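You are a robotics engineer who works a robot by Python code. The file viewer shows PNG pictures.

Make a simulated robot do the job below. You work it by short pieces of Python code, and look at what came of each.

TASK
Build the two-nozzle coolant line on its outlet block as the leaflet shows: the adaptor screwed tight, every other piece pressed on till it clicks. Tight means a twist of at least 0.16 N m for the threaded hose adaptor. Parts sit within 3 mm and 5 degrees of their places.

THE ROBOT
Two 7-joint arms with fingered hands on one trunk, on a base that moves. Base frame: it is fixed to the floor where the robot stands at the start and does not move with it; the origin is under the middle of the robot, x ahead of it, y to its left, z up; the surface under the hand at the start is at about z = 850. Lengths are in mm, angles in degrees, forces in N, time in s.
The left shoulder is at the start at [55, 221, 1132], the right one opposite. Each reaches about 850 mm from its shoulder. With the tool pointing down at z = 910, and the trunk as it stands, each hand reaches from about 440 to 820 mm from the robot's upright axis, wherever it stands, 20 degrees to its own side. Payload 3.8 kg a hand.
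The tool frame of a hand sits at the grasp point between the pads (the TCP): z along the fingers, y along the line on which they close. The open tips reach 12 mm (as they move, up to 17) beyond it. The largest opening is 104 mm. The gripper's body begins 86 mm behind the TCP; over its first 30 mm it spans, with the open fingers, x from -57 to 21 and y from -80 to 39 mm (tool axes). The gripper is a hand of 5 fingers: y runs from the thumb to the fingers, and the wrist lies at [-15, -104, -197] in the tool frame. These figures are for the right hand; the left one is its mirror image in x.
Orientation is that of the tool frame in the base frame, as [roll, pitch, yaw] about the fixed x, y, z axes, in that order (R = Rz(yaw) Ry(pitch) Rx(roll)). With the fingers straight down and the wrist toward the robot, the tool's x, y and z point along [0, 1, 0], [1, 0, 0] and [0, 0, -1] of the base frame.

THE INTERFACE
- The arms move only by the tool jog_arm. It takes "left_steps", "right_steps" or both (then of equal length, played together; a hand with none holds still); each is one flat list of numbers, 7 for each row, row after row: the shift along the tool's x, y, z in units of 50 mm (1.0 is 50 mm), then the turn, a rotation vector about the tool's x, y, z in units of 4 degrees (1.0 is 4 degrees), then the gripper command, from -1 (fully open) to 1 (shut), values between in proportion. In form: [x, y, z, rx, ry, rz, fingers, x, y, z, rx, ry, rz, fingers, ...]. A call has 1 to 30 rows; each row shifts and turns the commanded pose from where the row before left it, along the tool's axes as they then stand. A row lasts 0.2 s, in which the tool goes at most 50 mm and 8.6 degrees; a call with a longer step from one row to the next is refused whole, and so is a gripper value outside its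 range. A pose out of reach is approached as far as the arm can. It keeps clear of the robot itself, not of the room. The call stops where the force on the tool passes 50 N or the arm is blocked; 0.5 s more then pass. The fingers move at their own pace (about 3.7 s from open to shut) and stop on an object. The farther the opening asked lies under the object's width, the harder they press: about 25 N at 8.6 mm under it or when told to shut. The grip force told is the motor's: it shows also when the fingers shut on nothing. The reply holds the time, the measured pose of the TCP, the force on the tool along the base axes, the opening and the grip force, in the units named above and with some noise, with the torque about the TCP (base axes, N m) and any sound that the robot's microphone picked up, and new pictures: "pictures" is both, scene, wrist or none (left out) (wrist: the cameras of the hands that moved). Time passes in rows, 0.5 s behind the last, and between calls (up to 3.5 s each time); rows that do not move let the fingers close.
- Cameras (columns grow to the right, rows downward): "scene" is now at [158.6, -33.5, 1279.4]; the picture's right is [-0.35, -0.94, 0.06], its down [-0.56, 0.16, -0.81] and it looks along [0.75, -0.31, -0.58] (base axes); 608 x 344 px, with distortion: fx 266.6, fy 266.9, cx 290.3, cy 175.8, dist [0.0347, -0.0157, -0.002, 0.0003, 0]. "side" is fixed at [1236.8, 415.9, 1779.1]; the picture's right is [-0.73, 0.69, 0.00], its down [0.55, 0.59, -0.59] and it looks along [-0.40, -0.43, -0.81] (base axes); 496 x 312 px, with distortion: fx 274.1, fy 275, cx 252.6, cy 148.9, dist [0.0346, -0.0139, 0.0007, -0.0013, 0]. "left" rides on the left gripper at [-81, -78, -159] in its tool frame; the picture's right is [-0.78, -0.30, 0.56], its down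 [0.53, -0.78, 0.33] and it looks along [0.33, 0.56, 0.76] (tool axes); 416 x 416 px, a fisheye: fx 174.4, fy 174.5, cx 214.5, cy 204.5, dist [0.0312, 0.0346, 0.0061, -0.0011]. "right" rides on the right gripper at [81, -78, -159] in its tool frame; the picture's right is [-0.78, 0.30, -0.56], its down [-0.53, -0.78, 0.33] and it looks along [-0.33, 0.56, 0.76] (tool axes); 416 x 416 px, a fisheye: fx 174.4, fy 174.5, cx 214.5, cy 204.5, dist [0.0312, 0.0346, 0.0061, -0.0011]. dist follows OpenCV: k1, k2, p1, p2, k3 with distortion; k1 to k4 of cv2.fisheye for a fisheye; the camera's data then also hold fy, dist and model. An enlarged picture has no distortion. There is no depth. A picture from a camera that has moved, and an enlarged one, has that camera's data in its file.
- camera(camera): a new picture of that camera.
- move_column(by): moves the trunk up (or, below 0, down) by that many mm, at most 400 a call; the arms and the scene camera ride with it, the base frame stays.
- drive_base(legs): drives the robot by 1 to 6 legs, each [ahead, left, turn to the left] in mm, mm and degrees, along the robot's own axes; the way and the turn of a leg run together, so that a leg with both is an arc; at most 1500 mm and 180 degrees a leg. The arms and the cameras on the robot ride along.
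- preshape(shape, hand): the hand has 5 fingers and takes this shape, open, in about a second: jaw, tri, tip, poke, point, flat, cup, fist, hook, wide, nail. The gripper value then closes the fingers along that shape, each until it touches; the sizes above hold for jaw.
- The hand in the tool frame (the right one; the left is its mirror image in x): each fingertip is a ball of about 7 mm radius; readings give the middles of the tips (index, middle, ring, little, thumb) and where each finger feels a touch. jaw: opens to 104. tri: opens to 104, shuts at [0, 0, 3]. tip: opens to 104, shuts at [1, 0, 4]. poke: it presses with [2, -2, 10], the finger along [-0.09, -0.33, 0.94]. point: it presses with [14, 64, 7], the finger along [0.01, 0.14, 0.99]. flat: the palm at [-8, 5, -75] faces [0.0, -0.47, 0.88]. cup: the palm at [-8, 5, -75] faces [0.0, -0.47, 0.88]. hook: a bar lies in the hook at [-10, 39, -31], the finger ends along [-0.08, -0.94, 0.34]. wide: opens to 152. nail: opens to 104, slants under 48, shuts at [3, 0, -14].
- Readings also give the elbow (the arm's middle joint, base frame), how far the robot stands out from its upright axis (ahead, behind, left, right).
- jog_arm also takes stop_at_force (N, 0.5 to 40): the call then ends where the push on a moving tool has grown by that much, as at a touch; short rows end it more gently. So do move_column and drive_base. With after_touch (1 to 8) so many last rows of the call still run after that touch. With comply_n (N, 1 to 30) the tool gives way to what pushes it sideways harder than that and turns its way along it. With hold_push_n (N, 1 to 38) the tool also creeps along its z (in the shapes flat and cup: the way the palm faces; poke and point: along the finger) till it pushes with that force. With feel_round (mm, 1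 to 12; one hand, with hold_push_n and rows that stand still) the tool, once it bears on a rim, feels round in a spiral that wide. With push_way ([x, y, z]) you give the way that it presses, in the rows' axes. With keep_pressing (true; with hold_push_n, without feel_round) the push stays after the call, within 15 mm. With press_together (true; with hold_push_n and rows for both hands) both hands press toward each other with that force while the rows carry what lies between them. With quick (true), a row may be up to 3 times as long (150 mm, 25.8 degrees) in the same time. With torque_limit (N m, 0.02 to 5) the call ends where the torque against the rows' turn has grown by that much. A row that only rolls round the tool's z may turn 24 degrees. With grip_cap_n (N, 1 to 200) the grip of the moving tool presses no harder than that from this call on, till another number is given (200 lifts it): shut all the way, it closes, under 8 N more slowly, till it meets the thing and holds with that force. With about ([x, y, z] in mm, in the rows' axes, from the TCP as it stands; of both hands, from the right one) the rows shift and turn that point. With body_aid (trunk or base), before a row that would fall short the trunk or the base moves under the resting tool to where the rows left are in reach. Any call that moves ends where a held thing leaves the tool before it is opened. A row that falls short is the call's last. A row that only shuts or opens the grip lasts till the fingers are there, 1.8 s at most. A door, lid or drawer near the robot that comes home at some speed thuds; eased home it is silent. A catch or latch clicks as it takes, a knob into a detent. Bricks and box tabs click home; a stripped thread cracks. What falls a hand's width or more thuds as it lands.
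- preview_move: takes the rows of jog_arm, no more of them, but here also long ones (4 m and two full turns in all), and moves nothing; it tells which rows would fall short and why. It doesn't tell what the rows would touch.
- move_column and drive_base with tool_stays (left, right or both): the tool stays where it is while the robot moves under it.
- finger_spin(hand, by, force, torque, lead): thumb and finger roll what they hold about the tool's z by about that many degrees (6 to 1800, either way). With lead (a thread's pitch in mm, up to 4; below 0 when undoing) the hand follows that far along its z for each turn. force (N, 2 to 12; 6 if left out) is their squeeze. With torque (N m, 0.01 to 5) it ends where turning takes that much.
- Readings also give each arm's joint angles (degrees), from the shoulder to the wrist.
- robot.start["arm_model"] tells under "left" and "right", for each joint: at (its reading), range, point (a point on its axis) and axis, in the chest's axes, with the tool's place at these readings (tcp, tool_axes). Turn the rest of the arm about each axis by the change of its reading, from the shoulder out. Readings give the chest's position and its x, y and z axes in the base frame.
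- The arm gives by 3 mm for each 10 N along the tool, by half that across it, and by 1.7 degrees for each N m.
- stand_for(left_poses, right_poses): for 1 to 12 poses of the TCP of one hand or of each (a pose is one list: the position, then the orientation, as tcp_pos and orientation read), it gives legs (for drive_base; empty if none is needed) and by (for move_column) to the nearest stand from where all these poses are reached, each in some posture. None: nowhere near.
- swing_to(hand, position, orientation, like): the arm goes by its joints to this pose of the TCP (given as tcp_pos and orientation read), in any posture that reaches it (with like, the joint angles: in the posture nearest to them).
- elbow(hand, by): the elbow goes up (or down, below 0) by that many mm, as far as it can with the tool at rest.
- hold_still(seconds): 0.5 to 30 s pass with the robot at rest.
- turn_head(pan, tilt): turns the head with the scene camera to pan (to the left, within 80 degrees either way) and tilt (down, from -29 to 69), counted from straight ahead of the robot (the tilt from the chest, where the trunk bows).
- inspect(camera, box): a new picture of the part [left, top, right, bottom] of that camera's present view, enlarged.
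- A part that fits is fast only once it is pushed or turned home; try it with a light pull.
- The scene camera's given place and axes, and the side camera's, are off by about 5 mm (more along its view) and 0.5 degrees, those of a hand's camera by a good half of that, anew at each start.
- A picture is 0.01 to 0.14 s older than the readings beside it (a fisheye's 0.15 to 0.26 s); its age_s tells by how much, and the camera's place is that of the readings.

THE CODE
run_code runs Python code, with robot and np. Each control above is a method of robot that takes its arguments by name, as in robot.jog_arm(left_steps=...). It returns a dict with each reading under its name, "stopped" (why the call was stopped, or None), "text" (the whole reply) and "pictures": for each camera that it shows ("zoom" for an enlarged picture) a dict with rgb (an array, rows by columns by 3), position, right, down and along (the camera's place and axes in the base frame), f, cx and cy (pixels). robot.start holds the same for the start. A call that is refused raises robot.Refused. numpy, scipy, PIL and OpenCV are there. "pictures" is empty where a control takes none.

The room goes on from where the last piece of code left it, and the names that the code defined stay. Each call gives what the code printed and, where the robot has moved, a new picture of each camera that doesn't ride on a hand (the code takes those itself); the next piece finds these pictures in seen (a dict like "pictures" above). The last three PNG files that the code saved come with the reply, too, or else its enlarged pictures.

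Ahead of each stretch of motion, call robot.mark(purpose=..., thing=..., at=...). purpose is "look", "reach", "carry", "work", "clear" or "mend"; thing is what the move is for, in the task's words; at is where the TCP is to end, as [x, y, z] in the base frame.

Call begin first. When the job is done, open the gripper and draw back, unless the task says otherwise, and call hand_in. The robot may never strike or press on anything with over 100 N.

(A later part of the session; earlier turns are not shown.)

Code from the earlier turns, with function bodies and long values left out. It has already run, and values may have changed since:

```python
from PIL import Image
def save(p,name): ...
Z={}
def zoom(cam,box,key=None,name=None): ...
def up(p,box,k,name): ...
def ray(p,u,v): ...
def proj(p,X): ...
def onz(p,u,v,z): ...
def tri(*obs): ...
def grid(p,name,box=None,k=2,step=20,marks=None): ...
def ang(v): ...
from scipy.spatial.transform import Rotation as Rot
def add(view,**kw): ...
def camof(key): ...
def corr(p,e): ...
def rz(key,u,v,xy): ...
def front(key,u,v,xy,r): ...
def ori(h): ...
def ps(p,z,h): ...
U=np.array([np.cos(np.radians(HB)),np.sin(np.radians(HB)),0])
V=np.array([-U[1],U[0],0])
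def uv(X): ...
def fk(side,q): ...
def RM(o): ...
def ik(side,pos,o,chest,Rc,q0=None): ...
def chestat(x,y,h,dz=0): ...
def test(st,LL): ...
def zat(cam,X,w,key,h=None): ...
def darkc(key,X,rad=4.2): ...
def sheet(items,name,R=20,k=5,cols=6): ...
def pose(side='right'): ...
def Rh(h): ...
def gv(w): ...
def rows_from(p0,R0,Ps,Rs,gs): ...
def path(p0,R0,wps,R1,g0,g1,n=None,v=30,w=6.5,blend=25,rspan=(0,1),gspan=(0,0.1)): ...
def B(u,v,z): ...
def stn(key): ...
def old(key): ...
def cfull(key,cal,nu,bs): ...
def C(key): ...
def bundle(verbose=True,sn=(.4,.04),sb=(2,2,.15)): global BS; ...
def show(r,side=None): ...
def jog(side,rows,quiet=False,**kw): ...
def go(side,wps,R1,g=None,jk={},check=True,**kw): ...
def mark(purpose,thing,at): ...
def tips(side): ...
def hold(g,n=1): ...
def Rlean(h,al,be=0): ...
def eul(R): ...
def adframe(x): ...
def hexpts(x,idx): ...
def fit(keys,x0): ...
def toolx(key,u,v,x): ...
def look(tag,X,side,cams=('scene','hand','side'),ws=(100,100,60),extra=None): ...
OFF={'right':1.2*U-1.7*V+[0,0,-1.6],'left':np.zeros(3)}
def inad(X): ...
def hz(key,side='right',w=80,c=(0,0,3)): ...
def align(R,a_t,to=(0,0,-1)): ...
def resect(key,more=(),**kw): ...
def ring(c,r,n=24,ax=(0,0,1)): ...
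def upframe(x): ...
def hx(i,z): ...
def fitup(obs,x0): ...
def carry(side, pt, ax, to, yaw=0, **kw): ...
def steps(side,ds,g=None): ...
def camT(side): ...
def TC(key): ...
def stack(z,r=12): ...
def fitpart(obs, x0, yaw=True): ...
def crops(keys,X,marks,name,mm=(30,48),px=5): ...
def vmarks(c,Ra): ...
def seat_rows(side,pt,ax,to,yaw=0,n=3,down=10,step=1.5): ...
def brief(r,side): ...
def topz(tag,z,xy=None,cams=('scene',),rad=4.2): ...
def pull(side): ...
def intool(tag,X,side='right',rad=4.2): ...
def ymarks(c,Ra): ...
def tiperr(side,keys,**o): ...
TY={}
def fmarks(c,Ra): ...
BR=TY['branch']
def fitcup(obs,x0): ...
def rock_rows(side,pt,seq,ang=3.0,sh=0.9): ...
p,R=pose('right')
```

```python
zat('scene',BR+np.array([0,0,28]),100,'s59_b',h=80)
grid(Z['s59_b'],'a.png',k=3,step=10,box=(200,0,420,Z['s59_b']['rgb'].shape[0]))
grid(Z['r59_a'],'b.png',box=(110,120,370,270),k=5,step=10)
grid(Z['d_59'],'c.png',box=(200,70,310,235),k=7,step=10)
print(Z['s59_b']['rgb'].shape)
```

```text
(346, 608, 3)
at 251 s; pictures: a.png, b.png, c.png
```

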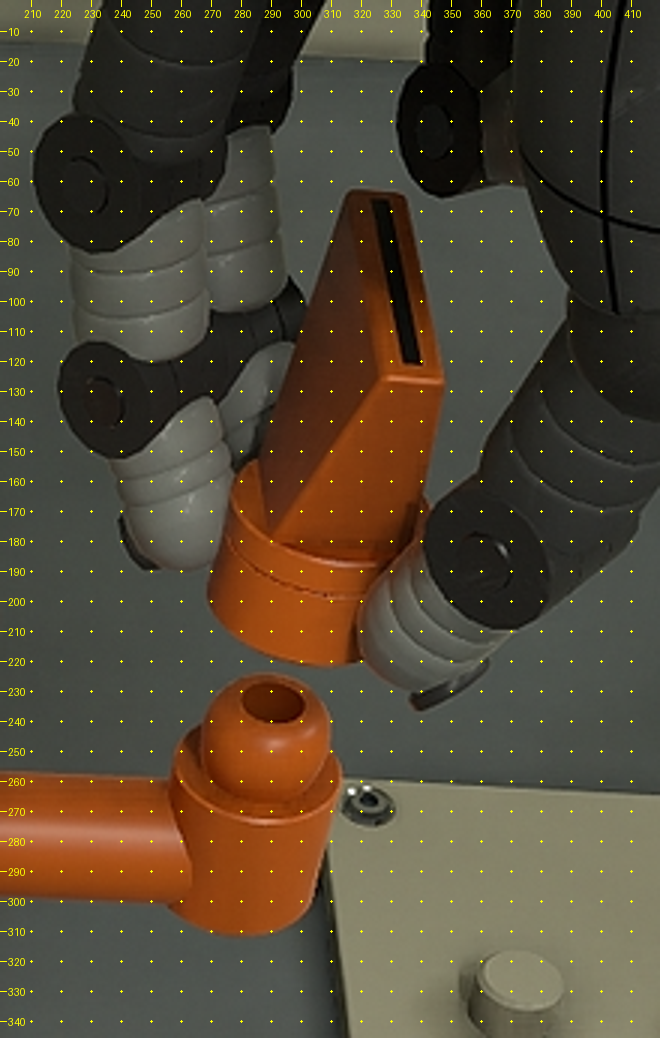

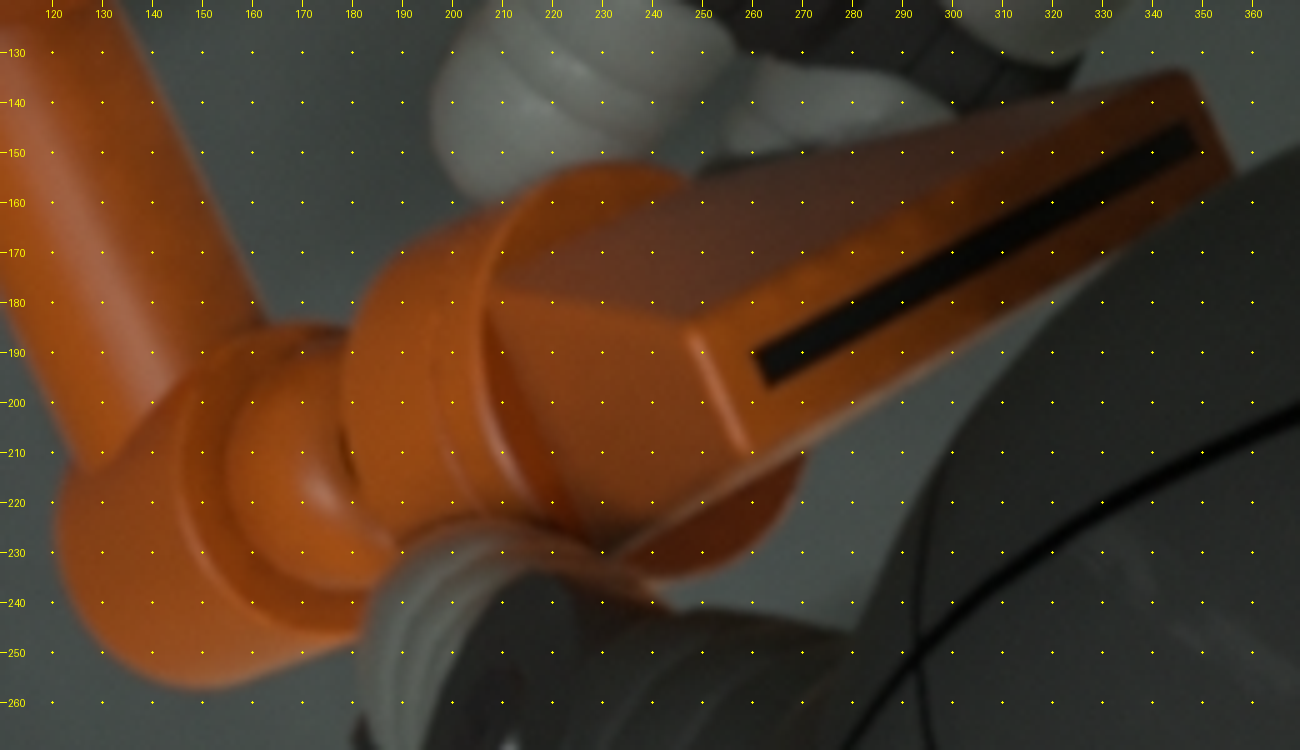

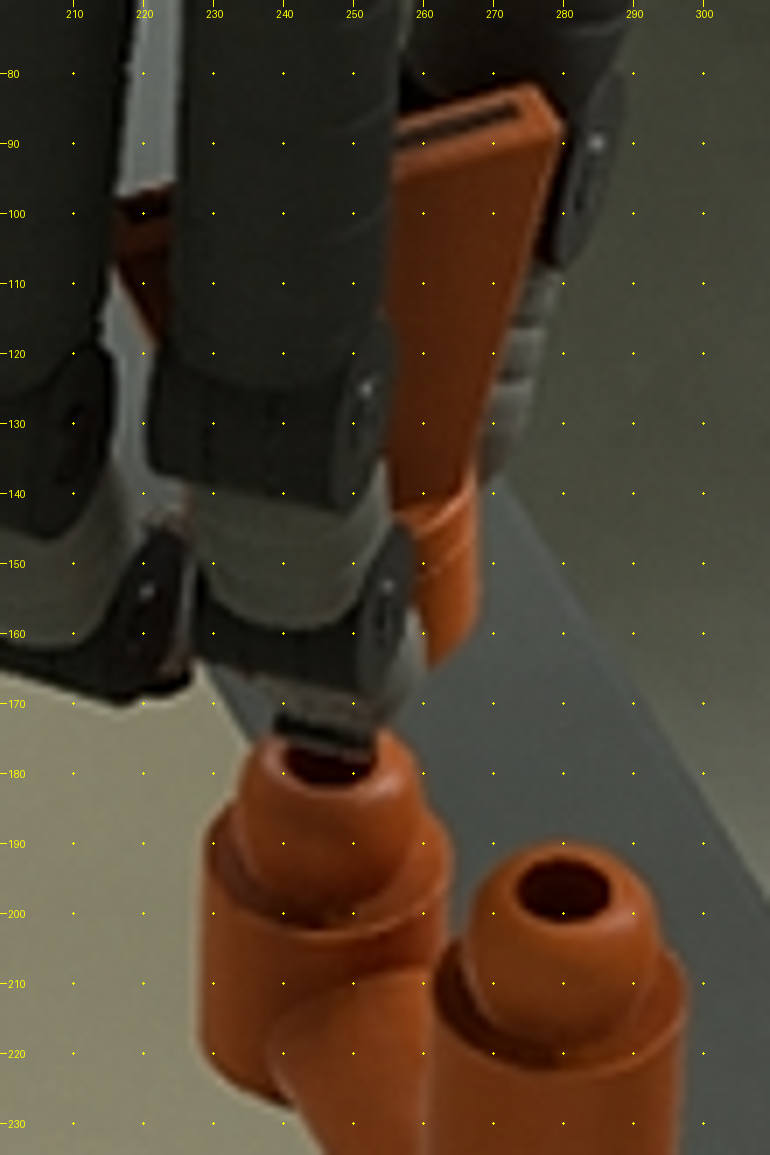

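```python
from scipy.ndimage import map_coordinates as mc, gaussian_filter as gf
def snap_edge(key,u,v,col='o',L=3.0):
    im=Z[key]['rgb'].astype(float);o=gf((im[...,0]-im[...,2]) if col=='o' else (im[...,2]-im[...,0]),0.8)
    o2=gf(o,1.5);gy,gx=np.gradient(o2);n=np.array([mc(gx,[[v],[u]],order=1)[0],mc(gy,[[v],[u]],order=1)[0]]);n/=np.linalg.norm(n)
    t=np.linspace(-L,L,61);pr=mc(o,[v+t*n[1],u+t*n[0]],order=3);g=np.clip(np.gradient(pr),0,None)**3;s=(g*t).sum()/g.sum()
    return u+s*n[0],v+s*n[1]
def E(t,k,m,pts,col='o'): return [(t,k,m,*snap_edge(k,*p,col=col)) for p in pts]
M,e=tri((C('s59_a'),*darkc('s59_a',TY['main'])),(C('d_59'),*darkc('d_59',TY['main'])));print(uv(M),e)
cm=darkc('r59_a',M);print(cm)
resect('r59_a',p_fr=(99.5,284),b_fr=(75,231.5),more=[('r59_a',M,cm)])
oc=E('r','s59_b',0,[(257.5,253),(263,243.5),(313,258),(311.5,252)])+E('r','s59_b',1,[(258,303),(280,311.5),(297,307),(303,299)])+E('c','s59_b',0,[(308,280)])
oc+=E('r','r59_a',1,[(120.5,227),(128,248),(150,257),(123,215)])+E('r','r59_a',0,[(169,184)])+E('c','r59_a',0,[(170,251.5)])
oc+=E('c','d_59',0,[(228.3,195),(227.5,215),(263.7,197)])+E('r','d_59',1,[(231,223.5),(238,227)])+E('r','d_59',0,[(231,185),(262.5,187)])
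xc=fitcup(oc,[0.3,-46,1014,10.5,22])
print('hole',uv(onz(C('s59_b'),*darkc('s59_b',BR),1026.3)),uv(onz(C('s59_a'),*darkc('s59_a',BR),1026.3)))
def obsN(r=11.5,h=15,sl=17.2,top=43.5):
    o=[('p','s59_b',[sl,0,top],326,66),('p','s59_b',[-sl,0,top],337,120.7),('p','r59_a',[sl,0,top],347.5,146.5),('p','r59_a',[-sl,0,top],261.5,193.5),('p','d_59',[-sl,0,top],273.7,85.2),('p','s59_a',[-sl,0,top],354.5,70.5)]
    o+=E('r','s59_b',(r,0),[(268.5,197),(273,209),(285,217),(305,221.5),(315,220.7)])+E('r','s59_b',(r,h),[(276.5,163),(281,155.5),(340,164)])
    o+=E('r','r59_a',(r,0),[(180.5,181),(187,171)])+[('r','r59_a',(r,0),178,200),('r','r59_a',(r,0),181,215)]+E('c','r59_a',r,[(203,163)])+E('r','r59_a',(r,h),[(220,154.5),(233,151.5),(245,153.7),(270.3,213),(265,225),(255,232.5),(245,235)])
    o+=E('c','d_59',r,[(267.5,145),(267.7,155)])+E('r','d_59',(r,0),[(264.5,162.5)])
    return o
for r_,t_ in((11.8,43.5),(11.5,43.5),(11.5,44.5),(11.3,44.5),(11.5,45)):
    cN,RN=fitpart(obsN(r_,15,17,t_),[1,-46,1043,0,0,-22.8])
```

```text
[  -0.61    0.21 1048.66] [0.4190048259328085, 0.41900482593300903]
(np.float64(155.58637469586375), np.float64(52.04622871046229))
r59_a [-0.83 -0.77  0.01 -0.01  0.19 -0.18] 0.7225111641382115
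[   0.42  -46.15 1016.09   10.5    18.65] [ 0.1  0.1  0.4  0.2 -0.2  0.   0.   0.  -0.1 -0.3 -0.2  0.2 -0.4  0.1  0.2 -0.2 -0.7  0.5  0.4  0.5 -1.   0.1]
Traceback (most recent call last):
  File "code106", line 15, in <module>
    print('hole',uv(onz(C('s59_b'),*darkc('s59_b',BR),1026.3)),uv(onz(C('s59_a'),*darkc('s59_a',BR),1026.3)))
                    ~~~^^^^^^^^^^^^^^^^^^^^^^^^^^^^^^^^^^^^^^
TypeError: Value after * must be an iterable, not NoneType
at 251 s; pictures: none, as the robot has not moved
```

```python
print('hole',uv(onz(C('s59_b'),290.3,233.5,1026.3)),uv(onz(C('s59_a'),295.3,215,1026.3)))
def obsN(r=11.5,h=15,sl=17.2,top=43.5):
    o=[('p','s59_b',[sl,0,top],326,66),('p','s59_b',[-sl,0,top],337,120.7),('p','r59_a',[sl,0,top],347.5,146.5),('p','r59_a',[-sl,0,top],261.5,193.5),('p','d_59',[-sl,0,top],273.7,85.2),('p','s59_a',[-sl,0,top],354.5,70.5)]
    o+=E('r','s59_b',(r,0),[(268.5,197),(273,209),(285,217),(305,221.5),(315,220.7)])+E('r','s59_b',(r,h),[(276.5,163),(281,155.5),(340,164)])
    o+=E('r','r59_a',(r,0),[(180.5,181),(187,171)])+[('r','r59_a',(r,0),178,200),('r','r59_a',(r,0),181,215)]+E('c','r59_a',r,[(203,163)])+E('r','r59_a',(r,h),[(220,154.5),(233,151.5),(245,153.7),(270.3,213),(265,225),(255,232.5),(245,235)])
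    o+=E('c','d_59',r,[(267.5,145),(267.7,155)])+E('r','d_59',(r,0),[(264.5,162.5)])
    return o
for r_,h_,t_ in((11.8,15,43.5),(11.5,15,43.5),(11.5,14.5,43),(11.5,14,42.5),(11.5,14,42)):
    cN,RN=fitpart(obsN(r_,h_,17,t_),[1,-46,1043,0,0,-22.8])
```

```text
hole [   1.13  -46.23 1026.3 ] [   1.19  -46.36 1026.3 ]
bottom uvz [  -0.75  -47.31 1042.06] tilt to u,v [ 2.59 -2.35] yaw -22.7 sd [0.15 0.08 0.15 0.19 0.2  0.3 ] 
res [-0.3  1.5 -0.3  0.6  1.  -0.3  1.  -0.4  0.2 -1.6 -0.3  1.2 -0.  -0.8 -0.7 -0.8 -1.3  1.1 -0.3 -1.3 -0.2 -0.1 -0.4 -0.6 -0.4  0.7 -0.9 -1.2 -1.5 -0.9 -0.
  1.2 -0.5 -0.6  0.7]
bottom uvz [  -0.98  -47.16 1042.21] tilt to u,v [ 2.64 -2.52] yaw -22.8 sd [0.15 0.08 0.15 0.19 0.2  0.3 ] 
res [-0.2  1.5 -0.2  0.5  0.9 -0.3  0.8 -0.4  0.5 -1.9 -0.2  1.   0.5 -0.3 -0.3 -0.3 -0.8  1.8  0.3 -0.5  0.2  0.3 -0.1 -0.1  0.2  1.4 -0.2 -0.4 -0.1  0.5  1.4
  2.4 -0.4 -0.6  1. ]
bottom uvz [  -1.11  -47.14 1042.56] tilt to u,v [ 2.94 -2.59] yaw -22.8 sd [0.15 0.08 0.15 0.19 0.2  0.3 ] 
res [-0.3  2.  -0.2  0.6  0.5 -0.1  0.9 -0.4  0.4 -1.7 -0.2  1.1  0.6  0.2  0.4  0.4 -0.1  1.7  0.6 -0.   0.4  0.4  0.2  0.2  0.1  1.2 -0.   0.   0.4  0.9  1.4
  2.2 -0.6 -0.9  1.3]
bottom uvz [  -1.23  -47.13 1042.91] tilt to u,v [ 3.23 -2.65] yaw -22.8 sd [0.15 0.08 0.15 0.19 0.2  0.3 ] 
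res [-0.5  2.6 -0.3  0.6  0.   0.2  0.9 -0.4  0.2 -1.6 -0.3  1.2  0.7  0.8  1.1  1.1  0.5  1.6  0.8  0.5  0.5  0.4  0.6  0.6  0.   1.1  0.1  0.4  1.   1.2  1.5
  2.1 -0.8 -1.1  1.6]
bottom uvz [  -1.41  -47.1  1043.14] tilt to u,v [ 3.7  -2.76] yaw -22.8 sd [0.15 0.08 0.15 0.19 0.21 0.31] 
res [-0.7  3.5 -0.3  0.8 -0.7  0.5  1.  -0.3 -0.  -1.4 -0.3  1.4  0.8  1.1  1.6  1.5  0.9  1.7  0.7  0.2  0.5  0.3  0.6  0.6 -0.1  1.1 -0.   0.2  0.9  1.1  1.5
  2.2 -1.1 -1.5  1.8]
at 251 s; pictures: none, as the robot has not moved
```

```python
cN,RN=fitpart(obsN(11.65,15,17,43.7),[1,-46,1043,0,0,-22.8])
p,R=pose('right')
to=B(0.5,-46.2,1031)
mark('work','flat nozzle',p+(B(0.5,-46.2,1016.5)-cN))
rows=seat_rows('right',cN,RN[:,2],to,0.8,n=4,down=24,step=1.5)
r=jog('right',rows,stop_at_force=8,grip_cap_n=13)
look(60,BR+np.array([0,0,8]),'right',ws=(100,90,70))
```

```text
bottom uvz [  -0.79  -47.24 1042.04] tilt to u,v [ 2.42 -2.39] yaw -22.7 sd [0.15 0.08 0.15 0.19 0.2  0.3 ] 
res [-0.1  1.1 -0.2  0.5  1.3 -0.5  0.8 -0.4  0.5 -1.8 -0.2  1.   0.2 -0.7 -0.6 -0.7 -1.2  1.4  0.  -0.8  0.   0.2 -0.2 -0.3 -0.1  1.  -0.5 -0.7 -0.7 -0.1  0.7
  1.7 -0.3 -0.5  0.8]
t: 254.3
right_tcp_pos: [582.6, -207.6, 1034.5]
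right_orientation: [178.2, 1.6, 106.9]
right_ft_force: [-1.4, 0.9, 2.6]
right_wrist_torque: [0.0, 0.01, 0.0]
right_finger_gap: 18.7
right_gripper_force: 12.7
right_fingertips: [[8.9, 16.3, 2.6], [-9.3, 16.6, 3.0], [-25.5, -4.3, -65.9], [-37.1, -5.3, -70.6], [-0.8, -15.3, 3.2]]
right_touch: [[5.8, 11.8, 3.2], [-6.7, 10.6, 3.3], -, -, [-1.1, -9.5, 3.4]]
right_joint angles: [85.0, 69.2, -68.0, 129.3, 71.7, -69.4, 34.2]
right_elbow: [252.2, -475.3, 1161.2]
right joints allow a turn about the tool's z of: [150.0, -200.0]
chest position: [166.4, 29.5, 1181.1]
stopped in row 15 (right hand): the force on the tool changed by as much as was asked; the commanded pose now lies on the row's line, as far along as the tool got
STOPPED stopped in row 15 (right hand): the force on the tool changed by as much as was asked; the commanded pose now lies on the row's line, as far along as the tool got
at 254 s; pictures: scene, side, a.png, b.png, c.png
```

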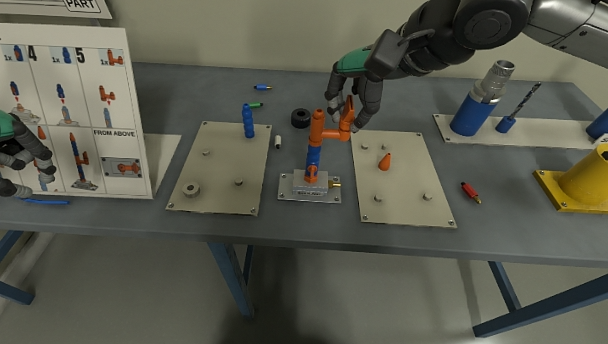

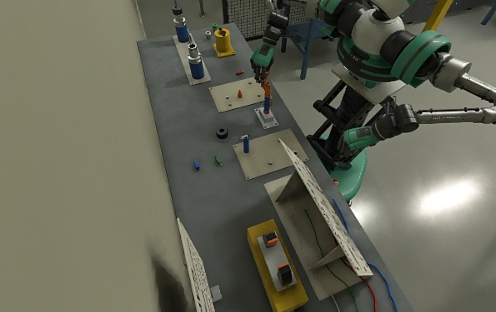

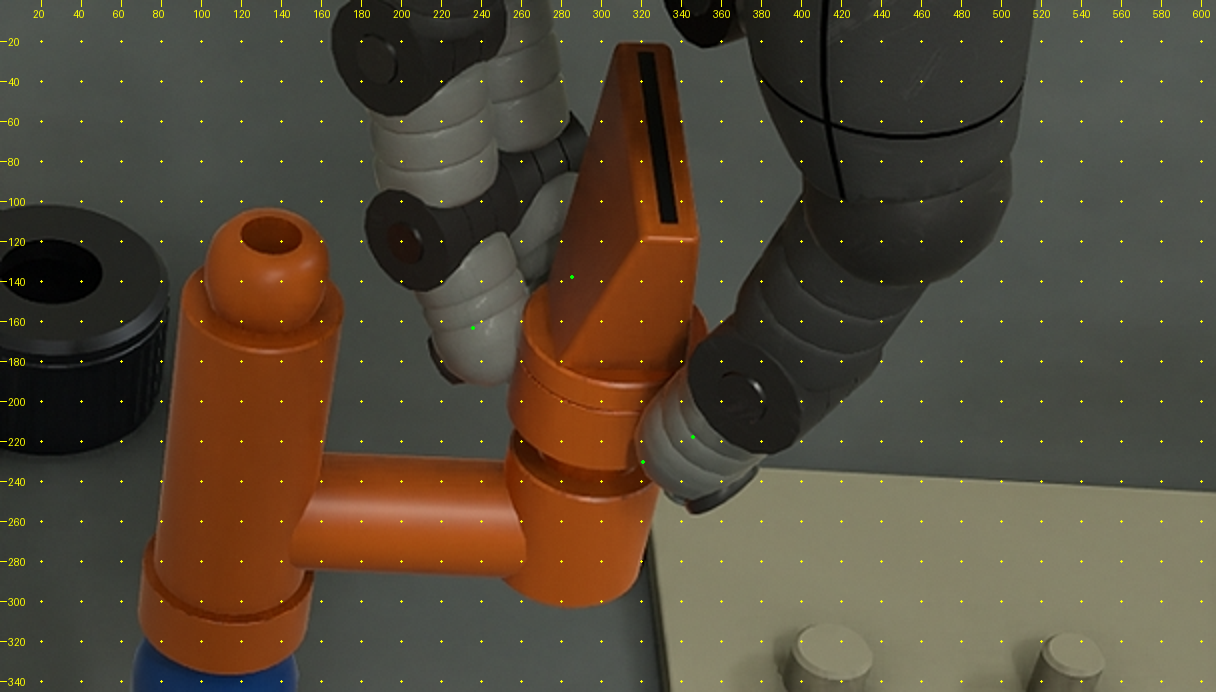

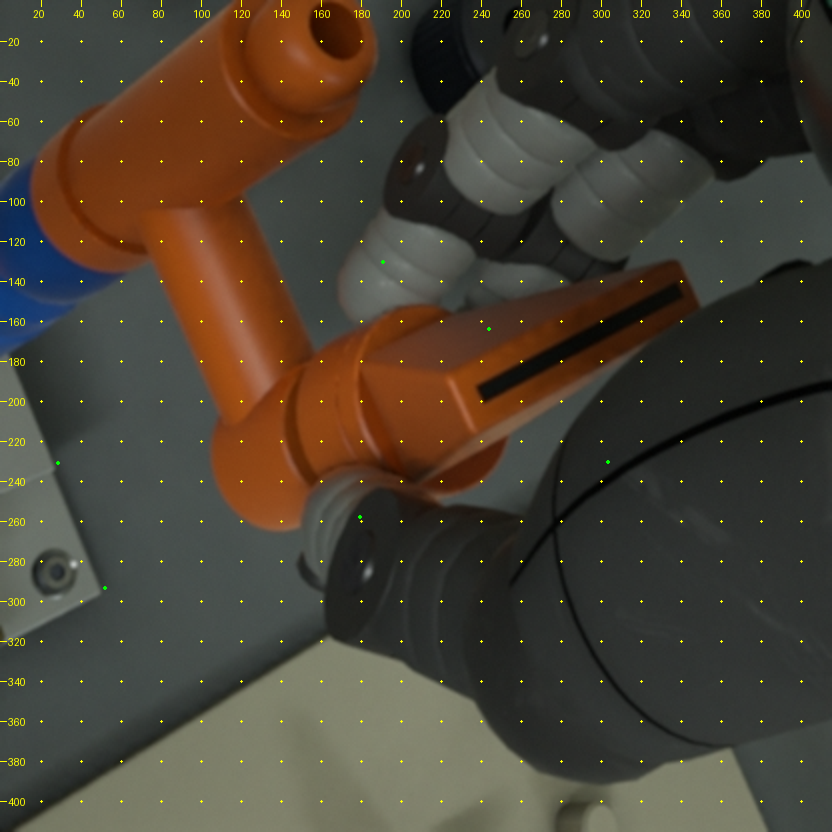

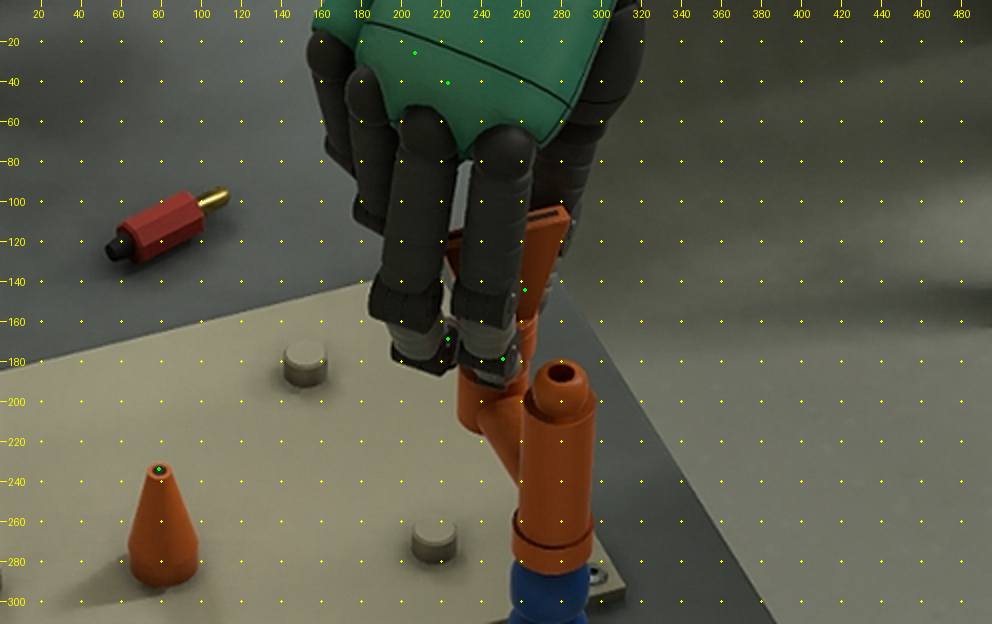

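```python
import linecache
ims=[Image.fromarray(Z[k]['rgb']).resize((Z[k]['rgb'].shape[1]*2,Z[k]['rgb'].shape[0]*2),Image.BICUBIC) for k in('leaf','leaf1','leaf2','leaf3','leaf4','leaf5')]
for j,n in enumerate(('a.png','b.png','c.png')):
    a,b=ims[2*j:2*j+2];W=Image.new('RGB',(max(a.width,b.width),a.height+b.height));W.paste(a,(0,0));W.paste(b,(0,a.height));W.save(n)
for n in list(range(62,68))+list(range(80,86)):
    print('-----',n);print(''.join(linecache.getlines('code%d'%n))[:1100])
```

```text
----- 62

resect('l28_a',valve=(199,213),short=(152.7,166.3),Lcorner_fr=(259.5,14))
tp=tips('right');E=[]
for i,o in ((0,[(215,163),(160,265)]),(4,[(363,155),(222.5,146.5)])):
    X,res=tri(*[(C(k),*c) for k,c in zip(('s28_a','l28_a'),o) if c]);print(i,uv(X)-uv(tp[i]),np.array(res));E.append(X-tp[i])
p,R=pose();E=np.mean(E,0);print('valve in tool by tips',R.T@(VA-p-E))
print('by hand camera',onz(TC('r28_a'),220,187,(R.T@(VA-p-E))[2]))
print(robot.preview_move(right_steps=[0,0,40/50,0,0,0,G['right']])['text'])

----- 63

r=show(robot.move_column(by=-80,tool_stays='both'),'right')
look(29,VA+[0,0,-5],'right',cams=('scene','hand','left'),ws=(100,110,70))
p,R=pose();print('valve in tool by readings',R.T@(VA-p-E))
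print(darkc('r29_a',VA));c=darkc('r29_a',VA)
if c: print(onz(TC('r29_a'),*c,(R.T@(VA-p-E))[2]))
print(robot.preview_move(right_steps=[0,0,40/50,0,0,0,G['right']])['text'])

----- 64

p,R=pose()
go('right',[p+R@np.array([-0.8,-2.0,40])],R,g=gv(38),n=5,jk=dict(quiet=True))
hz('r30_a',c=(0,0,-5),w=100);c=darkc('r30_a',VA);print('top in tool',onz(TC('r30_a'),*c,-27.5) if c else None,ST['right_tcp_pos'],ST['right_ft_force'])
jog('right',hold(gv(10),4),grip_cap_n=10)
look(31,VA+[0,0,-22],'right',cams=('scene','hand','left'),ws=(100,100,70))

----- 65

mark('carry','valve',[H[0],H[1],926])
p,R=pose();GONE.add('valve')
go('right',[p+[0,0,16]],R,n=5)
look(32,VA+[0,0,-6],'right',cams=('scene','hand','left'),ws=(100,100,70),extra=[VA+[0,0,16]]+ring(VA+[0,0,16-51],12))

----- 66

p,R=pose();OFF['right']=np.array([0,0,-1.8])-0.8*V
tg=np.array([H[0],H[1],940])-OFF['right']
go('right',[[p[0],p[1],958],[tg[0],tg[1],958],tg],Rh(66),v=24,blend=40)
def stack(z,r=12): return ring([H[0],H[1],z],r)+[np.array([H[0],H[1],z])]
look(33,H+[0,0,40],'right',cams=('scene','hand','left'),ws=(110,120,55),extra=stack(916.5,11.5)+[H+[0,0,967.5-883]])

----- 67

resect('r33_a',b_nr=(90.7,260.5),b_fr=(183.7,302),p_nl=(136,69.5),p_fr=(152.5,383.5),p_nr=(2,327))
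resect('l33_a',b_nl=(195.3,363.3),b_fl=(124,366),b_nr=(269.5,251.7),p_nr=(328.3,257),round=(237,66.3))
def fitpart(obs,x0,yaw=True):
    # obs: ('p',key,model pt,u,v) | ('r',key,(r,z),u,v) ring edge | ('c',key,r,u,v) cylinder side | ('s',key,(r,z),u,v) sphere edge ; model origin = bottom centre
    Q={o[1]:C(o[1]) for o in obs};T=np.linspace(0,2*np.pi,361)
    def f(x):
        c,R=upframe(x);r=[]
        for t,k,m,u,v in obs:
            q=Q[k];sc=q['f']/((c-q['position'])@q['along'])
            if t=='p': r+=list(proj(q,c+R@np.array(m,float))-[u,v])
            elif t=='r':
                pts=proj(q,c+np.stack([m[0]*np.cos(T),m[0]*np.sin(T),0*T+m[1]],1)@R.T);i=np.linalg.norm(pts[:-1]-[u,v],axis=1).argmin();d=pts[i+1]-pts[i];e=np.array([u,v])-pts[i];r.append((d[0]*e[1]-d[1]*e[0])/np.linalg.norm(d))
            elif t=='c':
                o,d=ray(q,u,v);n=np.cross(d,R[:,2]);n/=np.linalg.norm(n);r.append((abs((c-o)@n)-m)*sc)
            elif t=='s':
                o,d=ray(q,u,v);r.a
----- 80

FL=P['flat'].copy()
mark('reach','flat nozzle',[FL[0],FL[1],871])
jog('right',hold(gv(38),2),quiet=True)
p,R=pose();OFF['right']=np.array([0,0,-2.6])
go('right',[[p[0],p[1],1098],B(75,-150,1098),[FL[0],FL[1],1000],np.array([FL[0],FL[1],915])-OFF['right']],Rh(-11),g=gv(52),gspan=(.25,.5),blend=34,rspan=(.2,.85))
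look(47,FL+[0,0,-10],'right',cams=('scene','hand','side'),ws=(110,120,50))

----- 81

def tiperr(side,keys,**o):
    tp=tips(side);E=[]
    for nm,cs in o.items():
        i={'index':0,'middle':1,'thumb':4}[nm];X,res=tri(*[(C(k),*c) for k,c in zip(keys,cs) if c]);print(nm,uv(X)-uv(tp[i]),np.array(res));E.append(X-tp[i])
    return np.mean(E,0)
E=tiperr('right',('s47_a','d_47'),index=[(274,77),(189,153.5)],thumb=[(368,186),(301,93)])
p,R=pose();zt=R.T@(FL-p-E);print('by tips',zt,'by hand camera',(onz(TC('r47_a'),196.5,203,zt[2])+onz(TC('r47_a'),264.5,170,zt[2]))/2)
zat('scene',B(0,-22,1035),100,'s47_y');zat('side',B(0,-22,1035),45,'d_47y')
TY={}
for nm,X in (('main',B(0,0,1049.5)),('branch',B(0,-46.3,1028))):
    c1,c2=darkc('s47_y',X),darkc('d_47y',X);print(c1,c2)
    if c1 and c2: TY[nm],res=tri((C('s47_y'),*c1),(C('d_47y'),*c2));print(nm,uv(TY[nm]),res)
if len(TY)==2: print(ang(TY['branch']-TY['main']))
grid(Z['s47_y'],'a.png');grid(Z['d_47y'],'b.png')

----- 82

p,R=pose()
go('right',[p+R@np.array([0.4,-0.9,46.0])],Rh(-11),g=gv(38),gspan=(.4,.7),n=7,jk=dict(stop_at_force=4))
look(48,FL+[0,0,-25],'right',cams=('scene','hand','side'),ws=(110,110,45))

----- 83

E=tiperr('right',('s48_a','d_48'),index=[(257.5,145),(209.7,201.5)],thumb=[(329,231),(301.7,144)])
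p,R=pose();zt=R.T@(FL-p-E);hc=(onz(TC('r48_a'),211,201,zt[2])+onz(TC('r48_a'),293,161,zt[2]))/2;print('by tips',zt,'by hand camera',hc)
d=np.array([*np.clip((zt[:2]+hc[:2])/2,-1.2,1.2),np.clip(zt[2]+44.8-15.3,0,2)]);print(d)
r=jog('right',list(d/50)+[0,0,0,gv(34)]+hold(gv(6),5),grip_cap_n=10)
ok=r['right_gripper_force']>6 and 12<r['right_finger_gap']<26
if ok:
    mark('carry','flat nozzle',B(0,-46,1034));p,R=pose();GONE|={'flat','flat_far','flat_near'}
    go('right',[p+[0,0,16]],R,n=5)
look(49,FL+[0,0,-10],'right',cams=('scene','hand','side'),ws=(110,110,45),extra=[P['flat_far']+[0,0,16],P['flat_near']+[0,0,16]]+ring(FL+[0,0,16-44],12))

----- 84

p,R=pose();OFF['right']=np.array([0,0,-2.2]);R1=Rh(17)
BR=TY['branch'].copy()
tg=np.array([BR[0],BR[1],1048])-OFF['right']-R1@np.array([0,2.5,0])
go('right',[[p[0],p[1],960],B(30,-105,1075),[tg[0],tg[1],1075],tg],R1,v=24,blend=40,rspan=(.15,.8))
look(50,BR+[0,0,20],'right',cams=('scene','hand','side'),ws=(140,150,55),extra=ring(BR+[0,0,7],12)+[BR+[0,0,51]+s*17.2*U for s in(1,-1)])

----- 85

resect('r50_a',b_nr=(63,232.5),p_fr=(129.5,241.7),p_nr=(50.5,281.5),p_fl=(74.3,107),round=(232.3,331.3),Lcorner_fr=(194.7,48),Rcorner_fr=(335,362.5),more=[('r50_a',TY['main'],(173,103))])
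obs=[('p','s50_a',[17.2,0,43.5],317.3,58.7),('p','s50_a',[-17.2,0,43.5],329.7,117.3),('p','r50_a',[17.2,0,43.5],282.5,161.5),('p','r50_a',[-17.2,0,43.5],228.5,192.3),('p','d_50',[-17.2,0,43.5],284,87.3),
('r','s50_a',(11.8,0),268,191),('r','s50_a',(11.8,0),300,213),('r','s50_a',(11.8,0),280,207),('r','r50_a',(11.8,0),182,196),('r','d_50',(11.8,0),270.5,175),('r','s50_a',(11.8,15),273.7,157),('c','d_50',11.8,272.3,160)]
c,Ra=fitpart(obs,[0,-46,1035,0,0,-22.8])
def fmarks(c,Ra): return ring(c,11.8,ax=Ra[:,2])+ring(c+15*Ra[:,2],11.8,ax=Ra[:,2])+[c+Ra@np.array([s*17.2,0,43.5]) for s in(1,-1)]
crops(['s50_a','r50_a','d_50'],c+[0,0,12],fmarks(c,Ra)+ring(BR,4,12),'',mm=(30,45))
at 254 s; pictures: a.png, b.png, c.png
```

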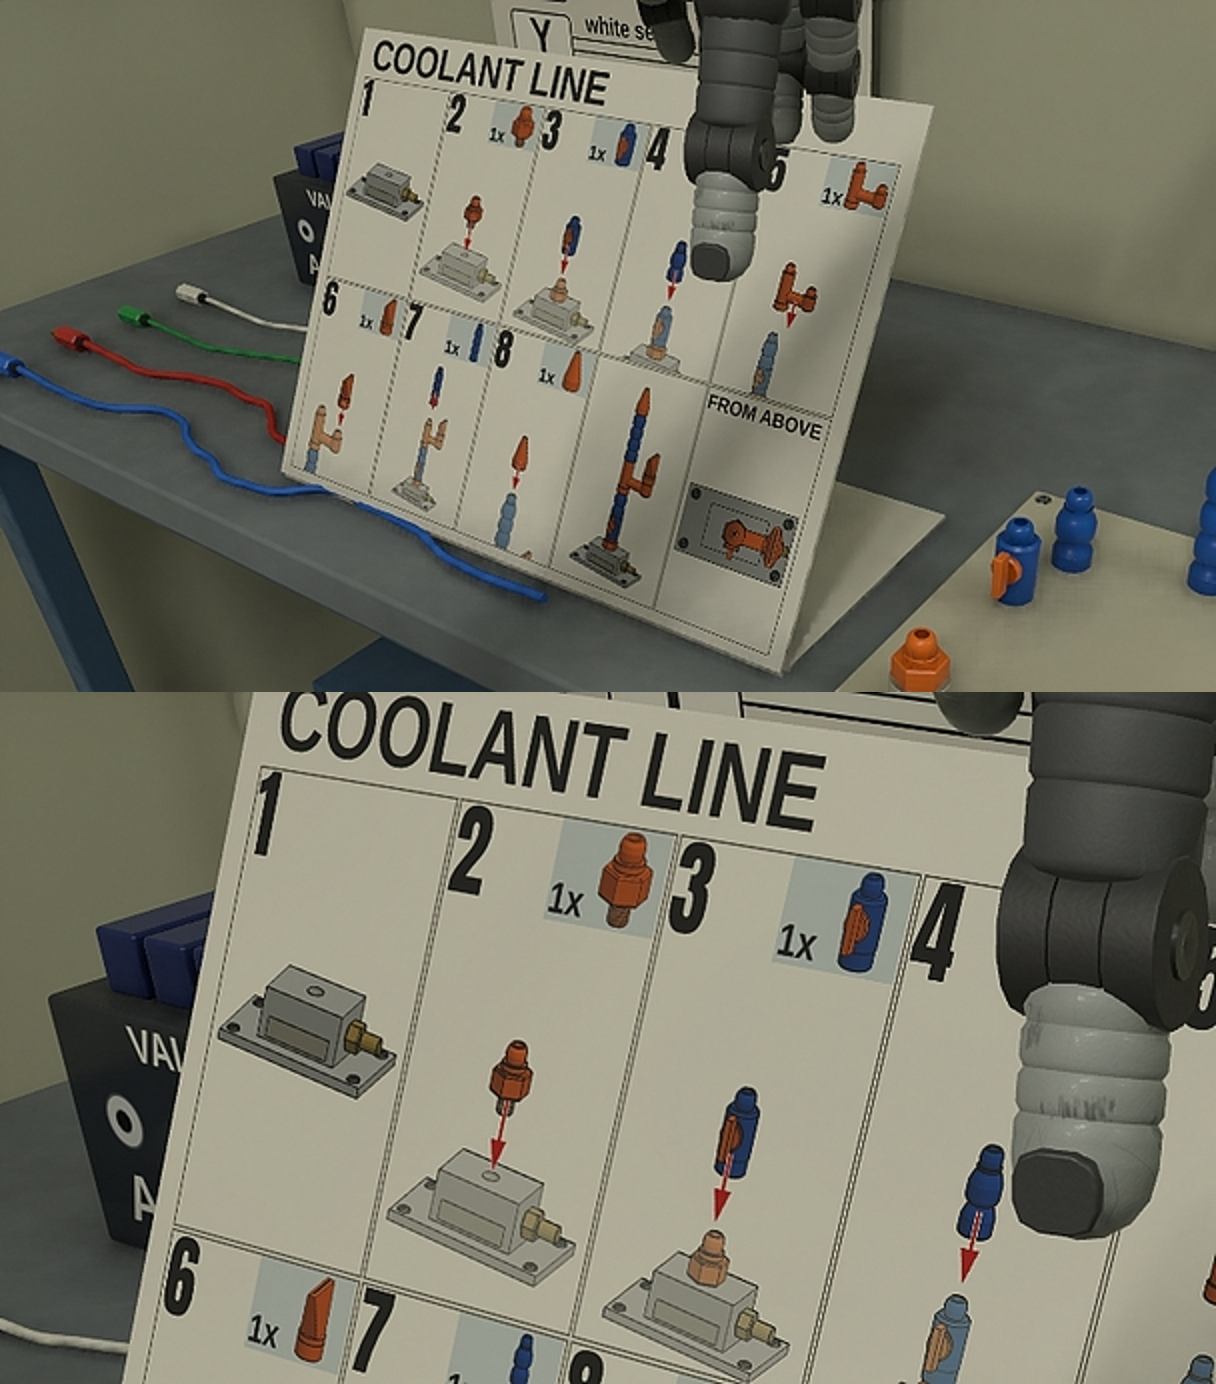

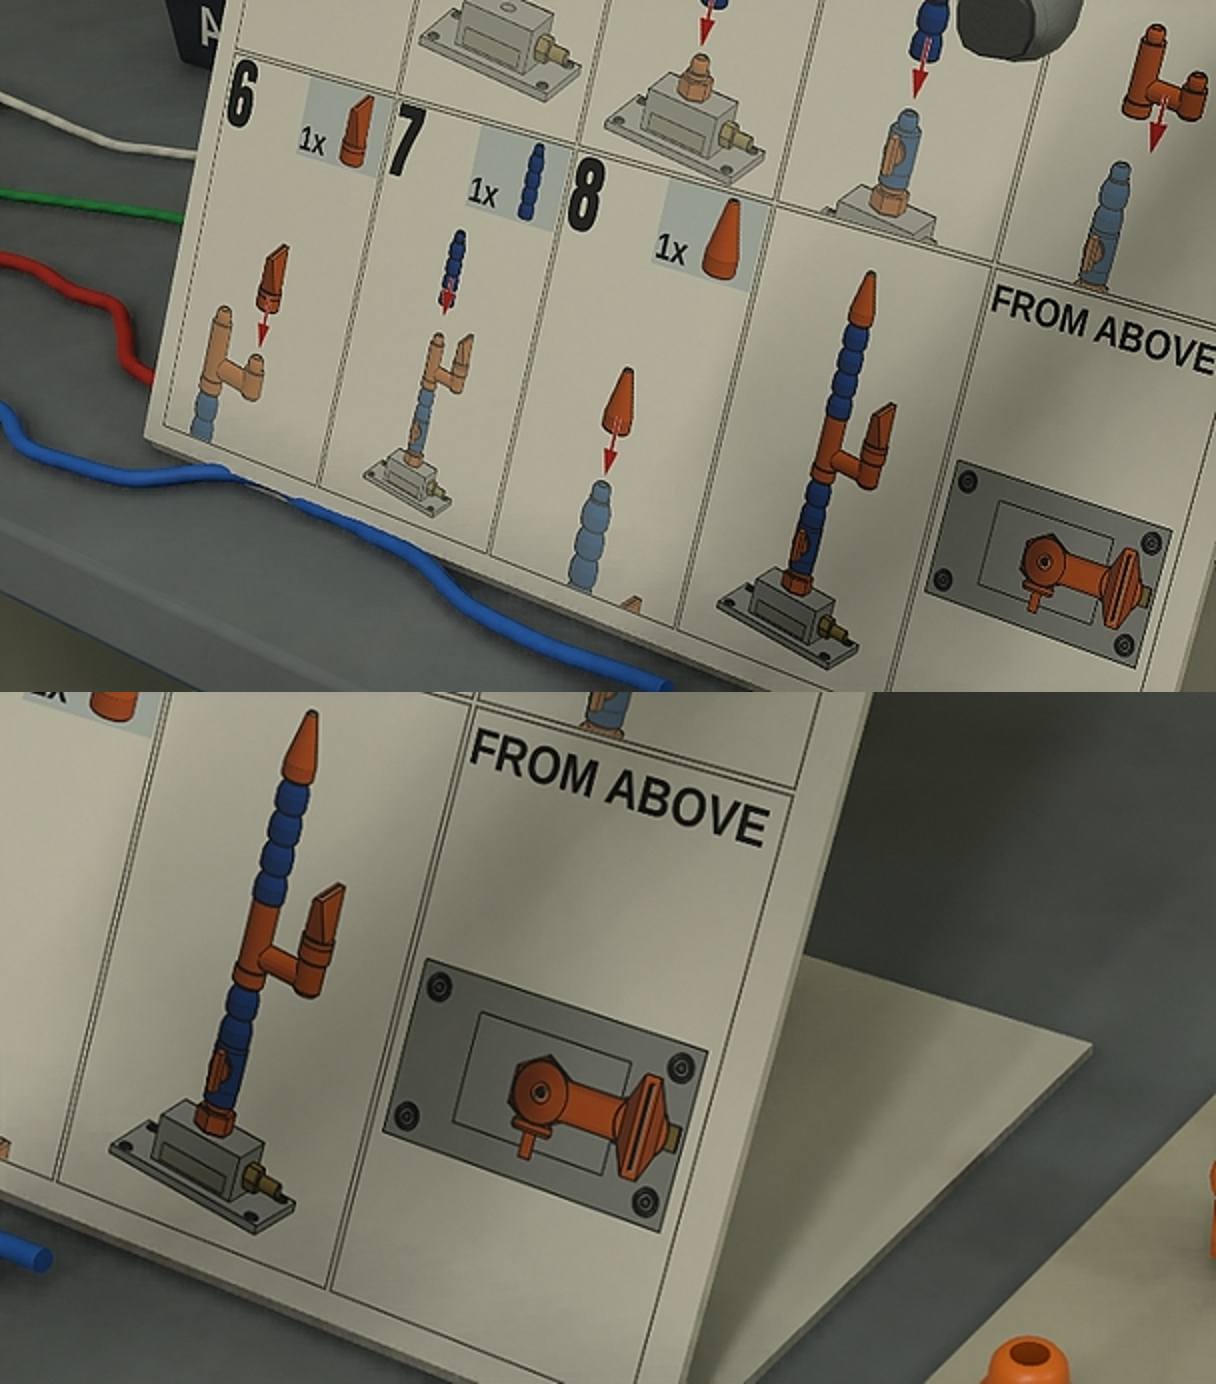

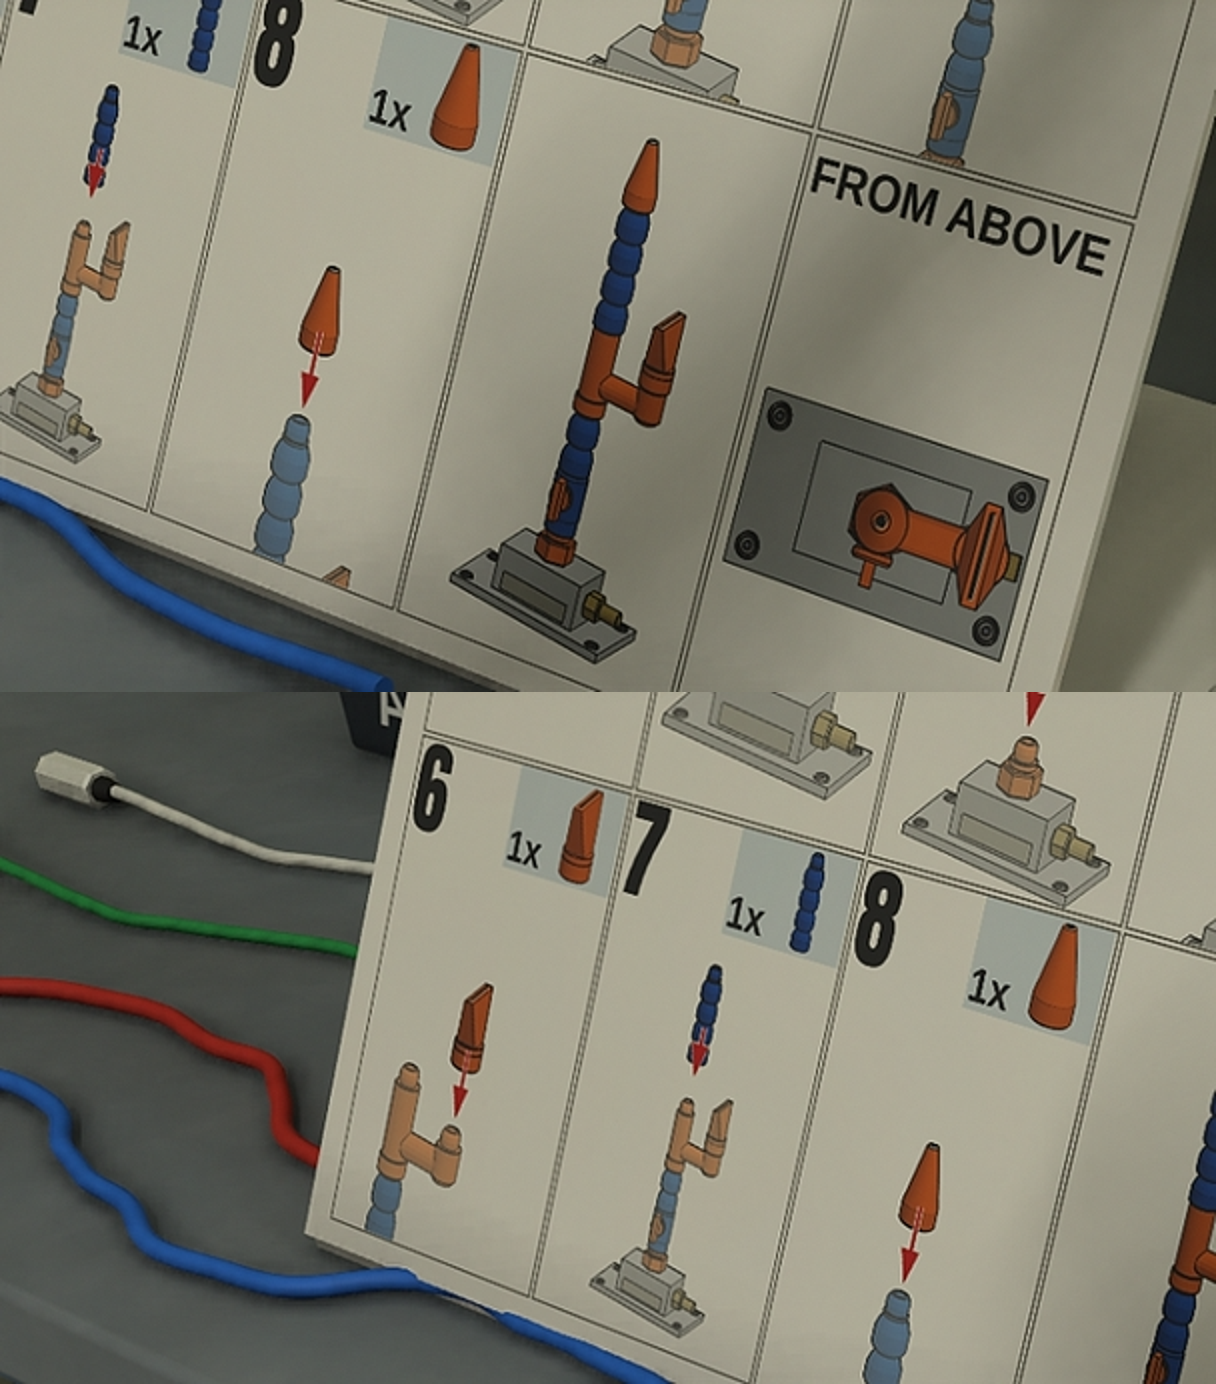

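```python
from scipy import ndimage as ndi
def slit(key,c,Ra,far=True):
    q=C(key);a,b=proj(q,[c+Ra@np.array([17,0,43.7]),c+Ra@np.array([-17,0,43.7])]);im=Z[key]['rgb'].astype(float);o=gf(im[...,0]-im[...,2],0.6)
    d=(b-a)/np.linalg.norm(b-a);n=np.array([-d[1],d[0]]);pts=[];W=14 if far else 5
    for f in (np.linspace(.2,.8,7) if far else np.linspace(.72,.88,3)):
        m=a+(b-a)*f;t=np.linspace(-W,W,113);pr=mc(o,[m[1]+t*n[1],m[0]+t*n[0]],order=1);lab,k=ndi.label(pr<(22 if far else 45))
        best=[j for j in range(1,k+1) if lab[0]!=j and lab[-1]!=j]
        if best: j=min(best,key=lambda j:abs(t[lab==j].mean()));pts.append(m+t[lab==j].mean()*n)
    pts=np.array(pts);m=pts.mean(0)
    if far: d2=np.linalg.svd(pts-m)[2][0];d=d2*np.sign(d2@d)
    out=[]
    for s in((-1,1) if far else (1,)):
        t=np.arange(0,90,.1);pr=mc(o,[m[1]+s*t*d[1],m[0]+s*t*d[0]],order=1);i=np.argmax(pr>(22 if far else 50));top=pr[i:i+25].max();i=np.argmax(pr>(top+pr[:5].mean())/2);out.append(m+s*t[i]*d)
    return out
def fitflat(tag,x0,sl=None):
    ks,kr,kd='s%s_a'%tag,'r%s_a'%tag,'d_%s'%tag;c,Ra=upframe(x0)
    for it in range(2):
        a,b=slit(ks,c,Ra);o=[('p',ks,[17,0,43.7],*a),('p',ks,[-17,0,43.7],*b),('p',kd,[-17,0,43.7],*slit(kd,c,Ra,False)[0])]
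        ring_=[c+Ra@np.array([11.65*np.cos(t),11.65*np.sin(t),0]) for t in np.radians([97,125,150,180])]+[c+Ra@np.array([11.65*np.cos(t),11.65*np.sin(t),15]) for t in np.radians([70,-70])]
        uvp=proj(C(ks),ring_)
        o+=[('r',ks,(11.65,0 if i<4 else 15),*snap_edge(ks,*p,L=4)) for i,p in enumerate(uvp)]
        import io,contextlib
        f=io.StringIO()
        with contextlib.redirect_stdout(f): c,Ra=fitpart(o,x0)
    print(tag,f.getvalue().strip(),' top',uv(c+43.7*Ra[:,2]));return c,Ra
def x0of(u,v,z,tu,tv):
    w=np.cross([0,0,1],tu*U+tv*V);return [u,v,z,w[0],w[1],-22.6]
for tag,x in ((53,(0.1,-46.5,1023.9,1,-2.3)),(54,(0,-46.5,1022.3,-1.4,2)),(55,(0.2,-46.8,1022,-1,0)),(56,(0.2,-47.1,1021.5,2,-.8)),(57,(0.2,-46.7,1021.6,2,-.5)),(58,(0,-47,1025,2,-3)),(60,(0.7,-46.4,1023,-.5,.7))):
    try: cN,RN=fitflat(tag,x0of(*x))
    except Exception as e: print(tag,'fail',e)
```

```text
53 bottom uvz [   0.86  -46.62 1023.39] tilt to u,v [ 0.41 -2.34] yaw -22.6 sd [0.34 0.14 0.24 0.25 0.3  0.37] 
res [-0.   0.5 -0.3  0.2 -0.5 -1.   0.6  0.3  0.2 -0.2 -0.6  0.3]  top [   1.17  -48.41 1067.05]
54 bottom uvz [   1.    -46.58 1021.68] tilt to u,v [-1.74  1.72] yaw -22.7 sd [0.35 0.15 0.24 0.26 0.33 0.4 ] 
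res [ 0.   0.8 -0.3  0.2 -0.5 -1.   0.2 -0.1 -0.   0.3 -0.5 -0.3]  top [  -0.33  -45.27 1065.34]
55 bottom uvz [   0.64  -46.79 1021.22] tilt to u,v [-1.4  -0.08] yaw -22.6 sd [0.35 0.16 0.24 0.26 0.33 0.41] 
res [ 0.   0.9 -0.3  0.2 -0.6 -1.1 -0.  -0.2 -0.   0.3 -0.5 -0.7]  top [  -0.43  -46.85 1064.9 ]
56 bottom uvz [   0.87  -47.15 1020.71] tilt to u,v [ 0.84 -1.31] yaw -22.5 sd [0.36 0.16 0.24 0.27 0.34 0.41] 
res [-0.   0.5 -0.4  0.3 -0.7 -1.1 -0.1 -0.   0.1  0.1 -0.2 -0.3]  top [   1.51  -48.15 1064.4 ]
57 bottom uvz [   0.6   -46.69 1020.92] tilt to u,v [ 0.97 -1.04] yaw -22.4 sd [0.35 0.16 0.24 0.27 0.33 0.41] 
res [ 0.   0.6 -0.3  0.2 -0.6 -1.1  0.1 -0.1 -0.   0.2 -0.4 -0.4]  top [   1.34  -47.49 1064.61]
58 bottom uvz [   0.73  -46.74 1024.47] tilt to u,v [ 1.57 -3.56] yaw -23.5 sd [0.36 0.16 0.24 0.27 0.33 0.41] 
res [-0.   0.2 -0.3  0.3 -0.6 -1.   0.4  0.2 -0.1  0.  -0.3  0.2]  top [   1.93  -49.46 1068.07]
60 bottom uvz [   0.89  -46.18 1022.98] tilt to u,v [-1.22  0.46] yaw -22.6 sd [0.35 0.15 0.24 0.26 0.33 0.41] 
res [ 0.   0.9 -0.3  0.2 -0.7 -1.1 -0.1 -0.3  0.1  0.1 -0.7 -1. ]  top [  -0.04  -45.83 1066.67]
at 254 s; pictures: none, as the robot has not moved
```

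```python
NT=cN+43.7*RN[:,2]
FD=np.array([-0.09,-0.33,0.94]);FD/=np.linalg.norm(FD)
def Rpoke(h):
    R0=Rh(h);a=R0@FD;w=np.cross(a,[0,0,-1.]);w*=np.arcsin(np.linalg.norm(w))/np.linalg.norm(w)
    return Rot.from_rotvec(w).as_matrix()@R0
R1=Rpoke(14);TP=np.array([2,-2,10.])
tg=NT+[0,0,18]-R1@TP-OFF['right']
p,R=pose('right')
rows=path(p,R,[[p[0],p[1],1090],tg],R1,gv(54),gv(54),blend=6,rspan=(.72,1),n=14)
print(robot.preview_move(right_steps=rows)['text'],tg,uv(NT))
```

```text
every row is in reach
right fingertips at the last pose, as now bent (base frame): [[598.0, -201.0, 1099.0], [603.0, -218.0, 1097.0], [568.0, -249.0, 1153.0], [569.0, -262.0, 1158.0], [572.0, -216.0, 1088.0]] [ 583.64 -211.37 1096.75] [  -0.04  -45.83 1066.67]
at 254 s; pictures: scene, side
```

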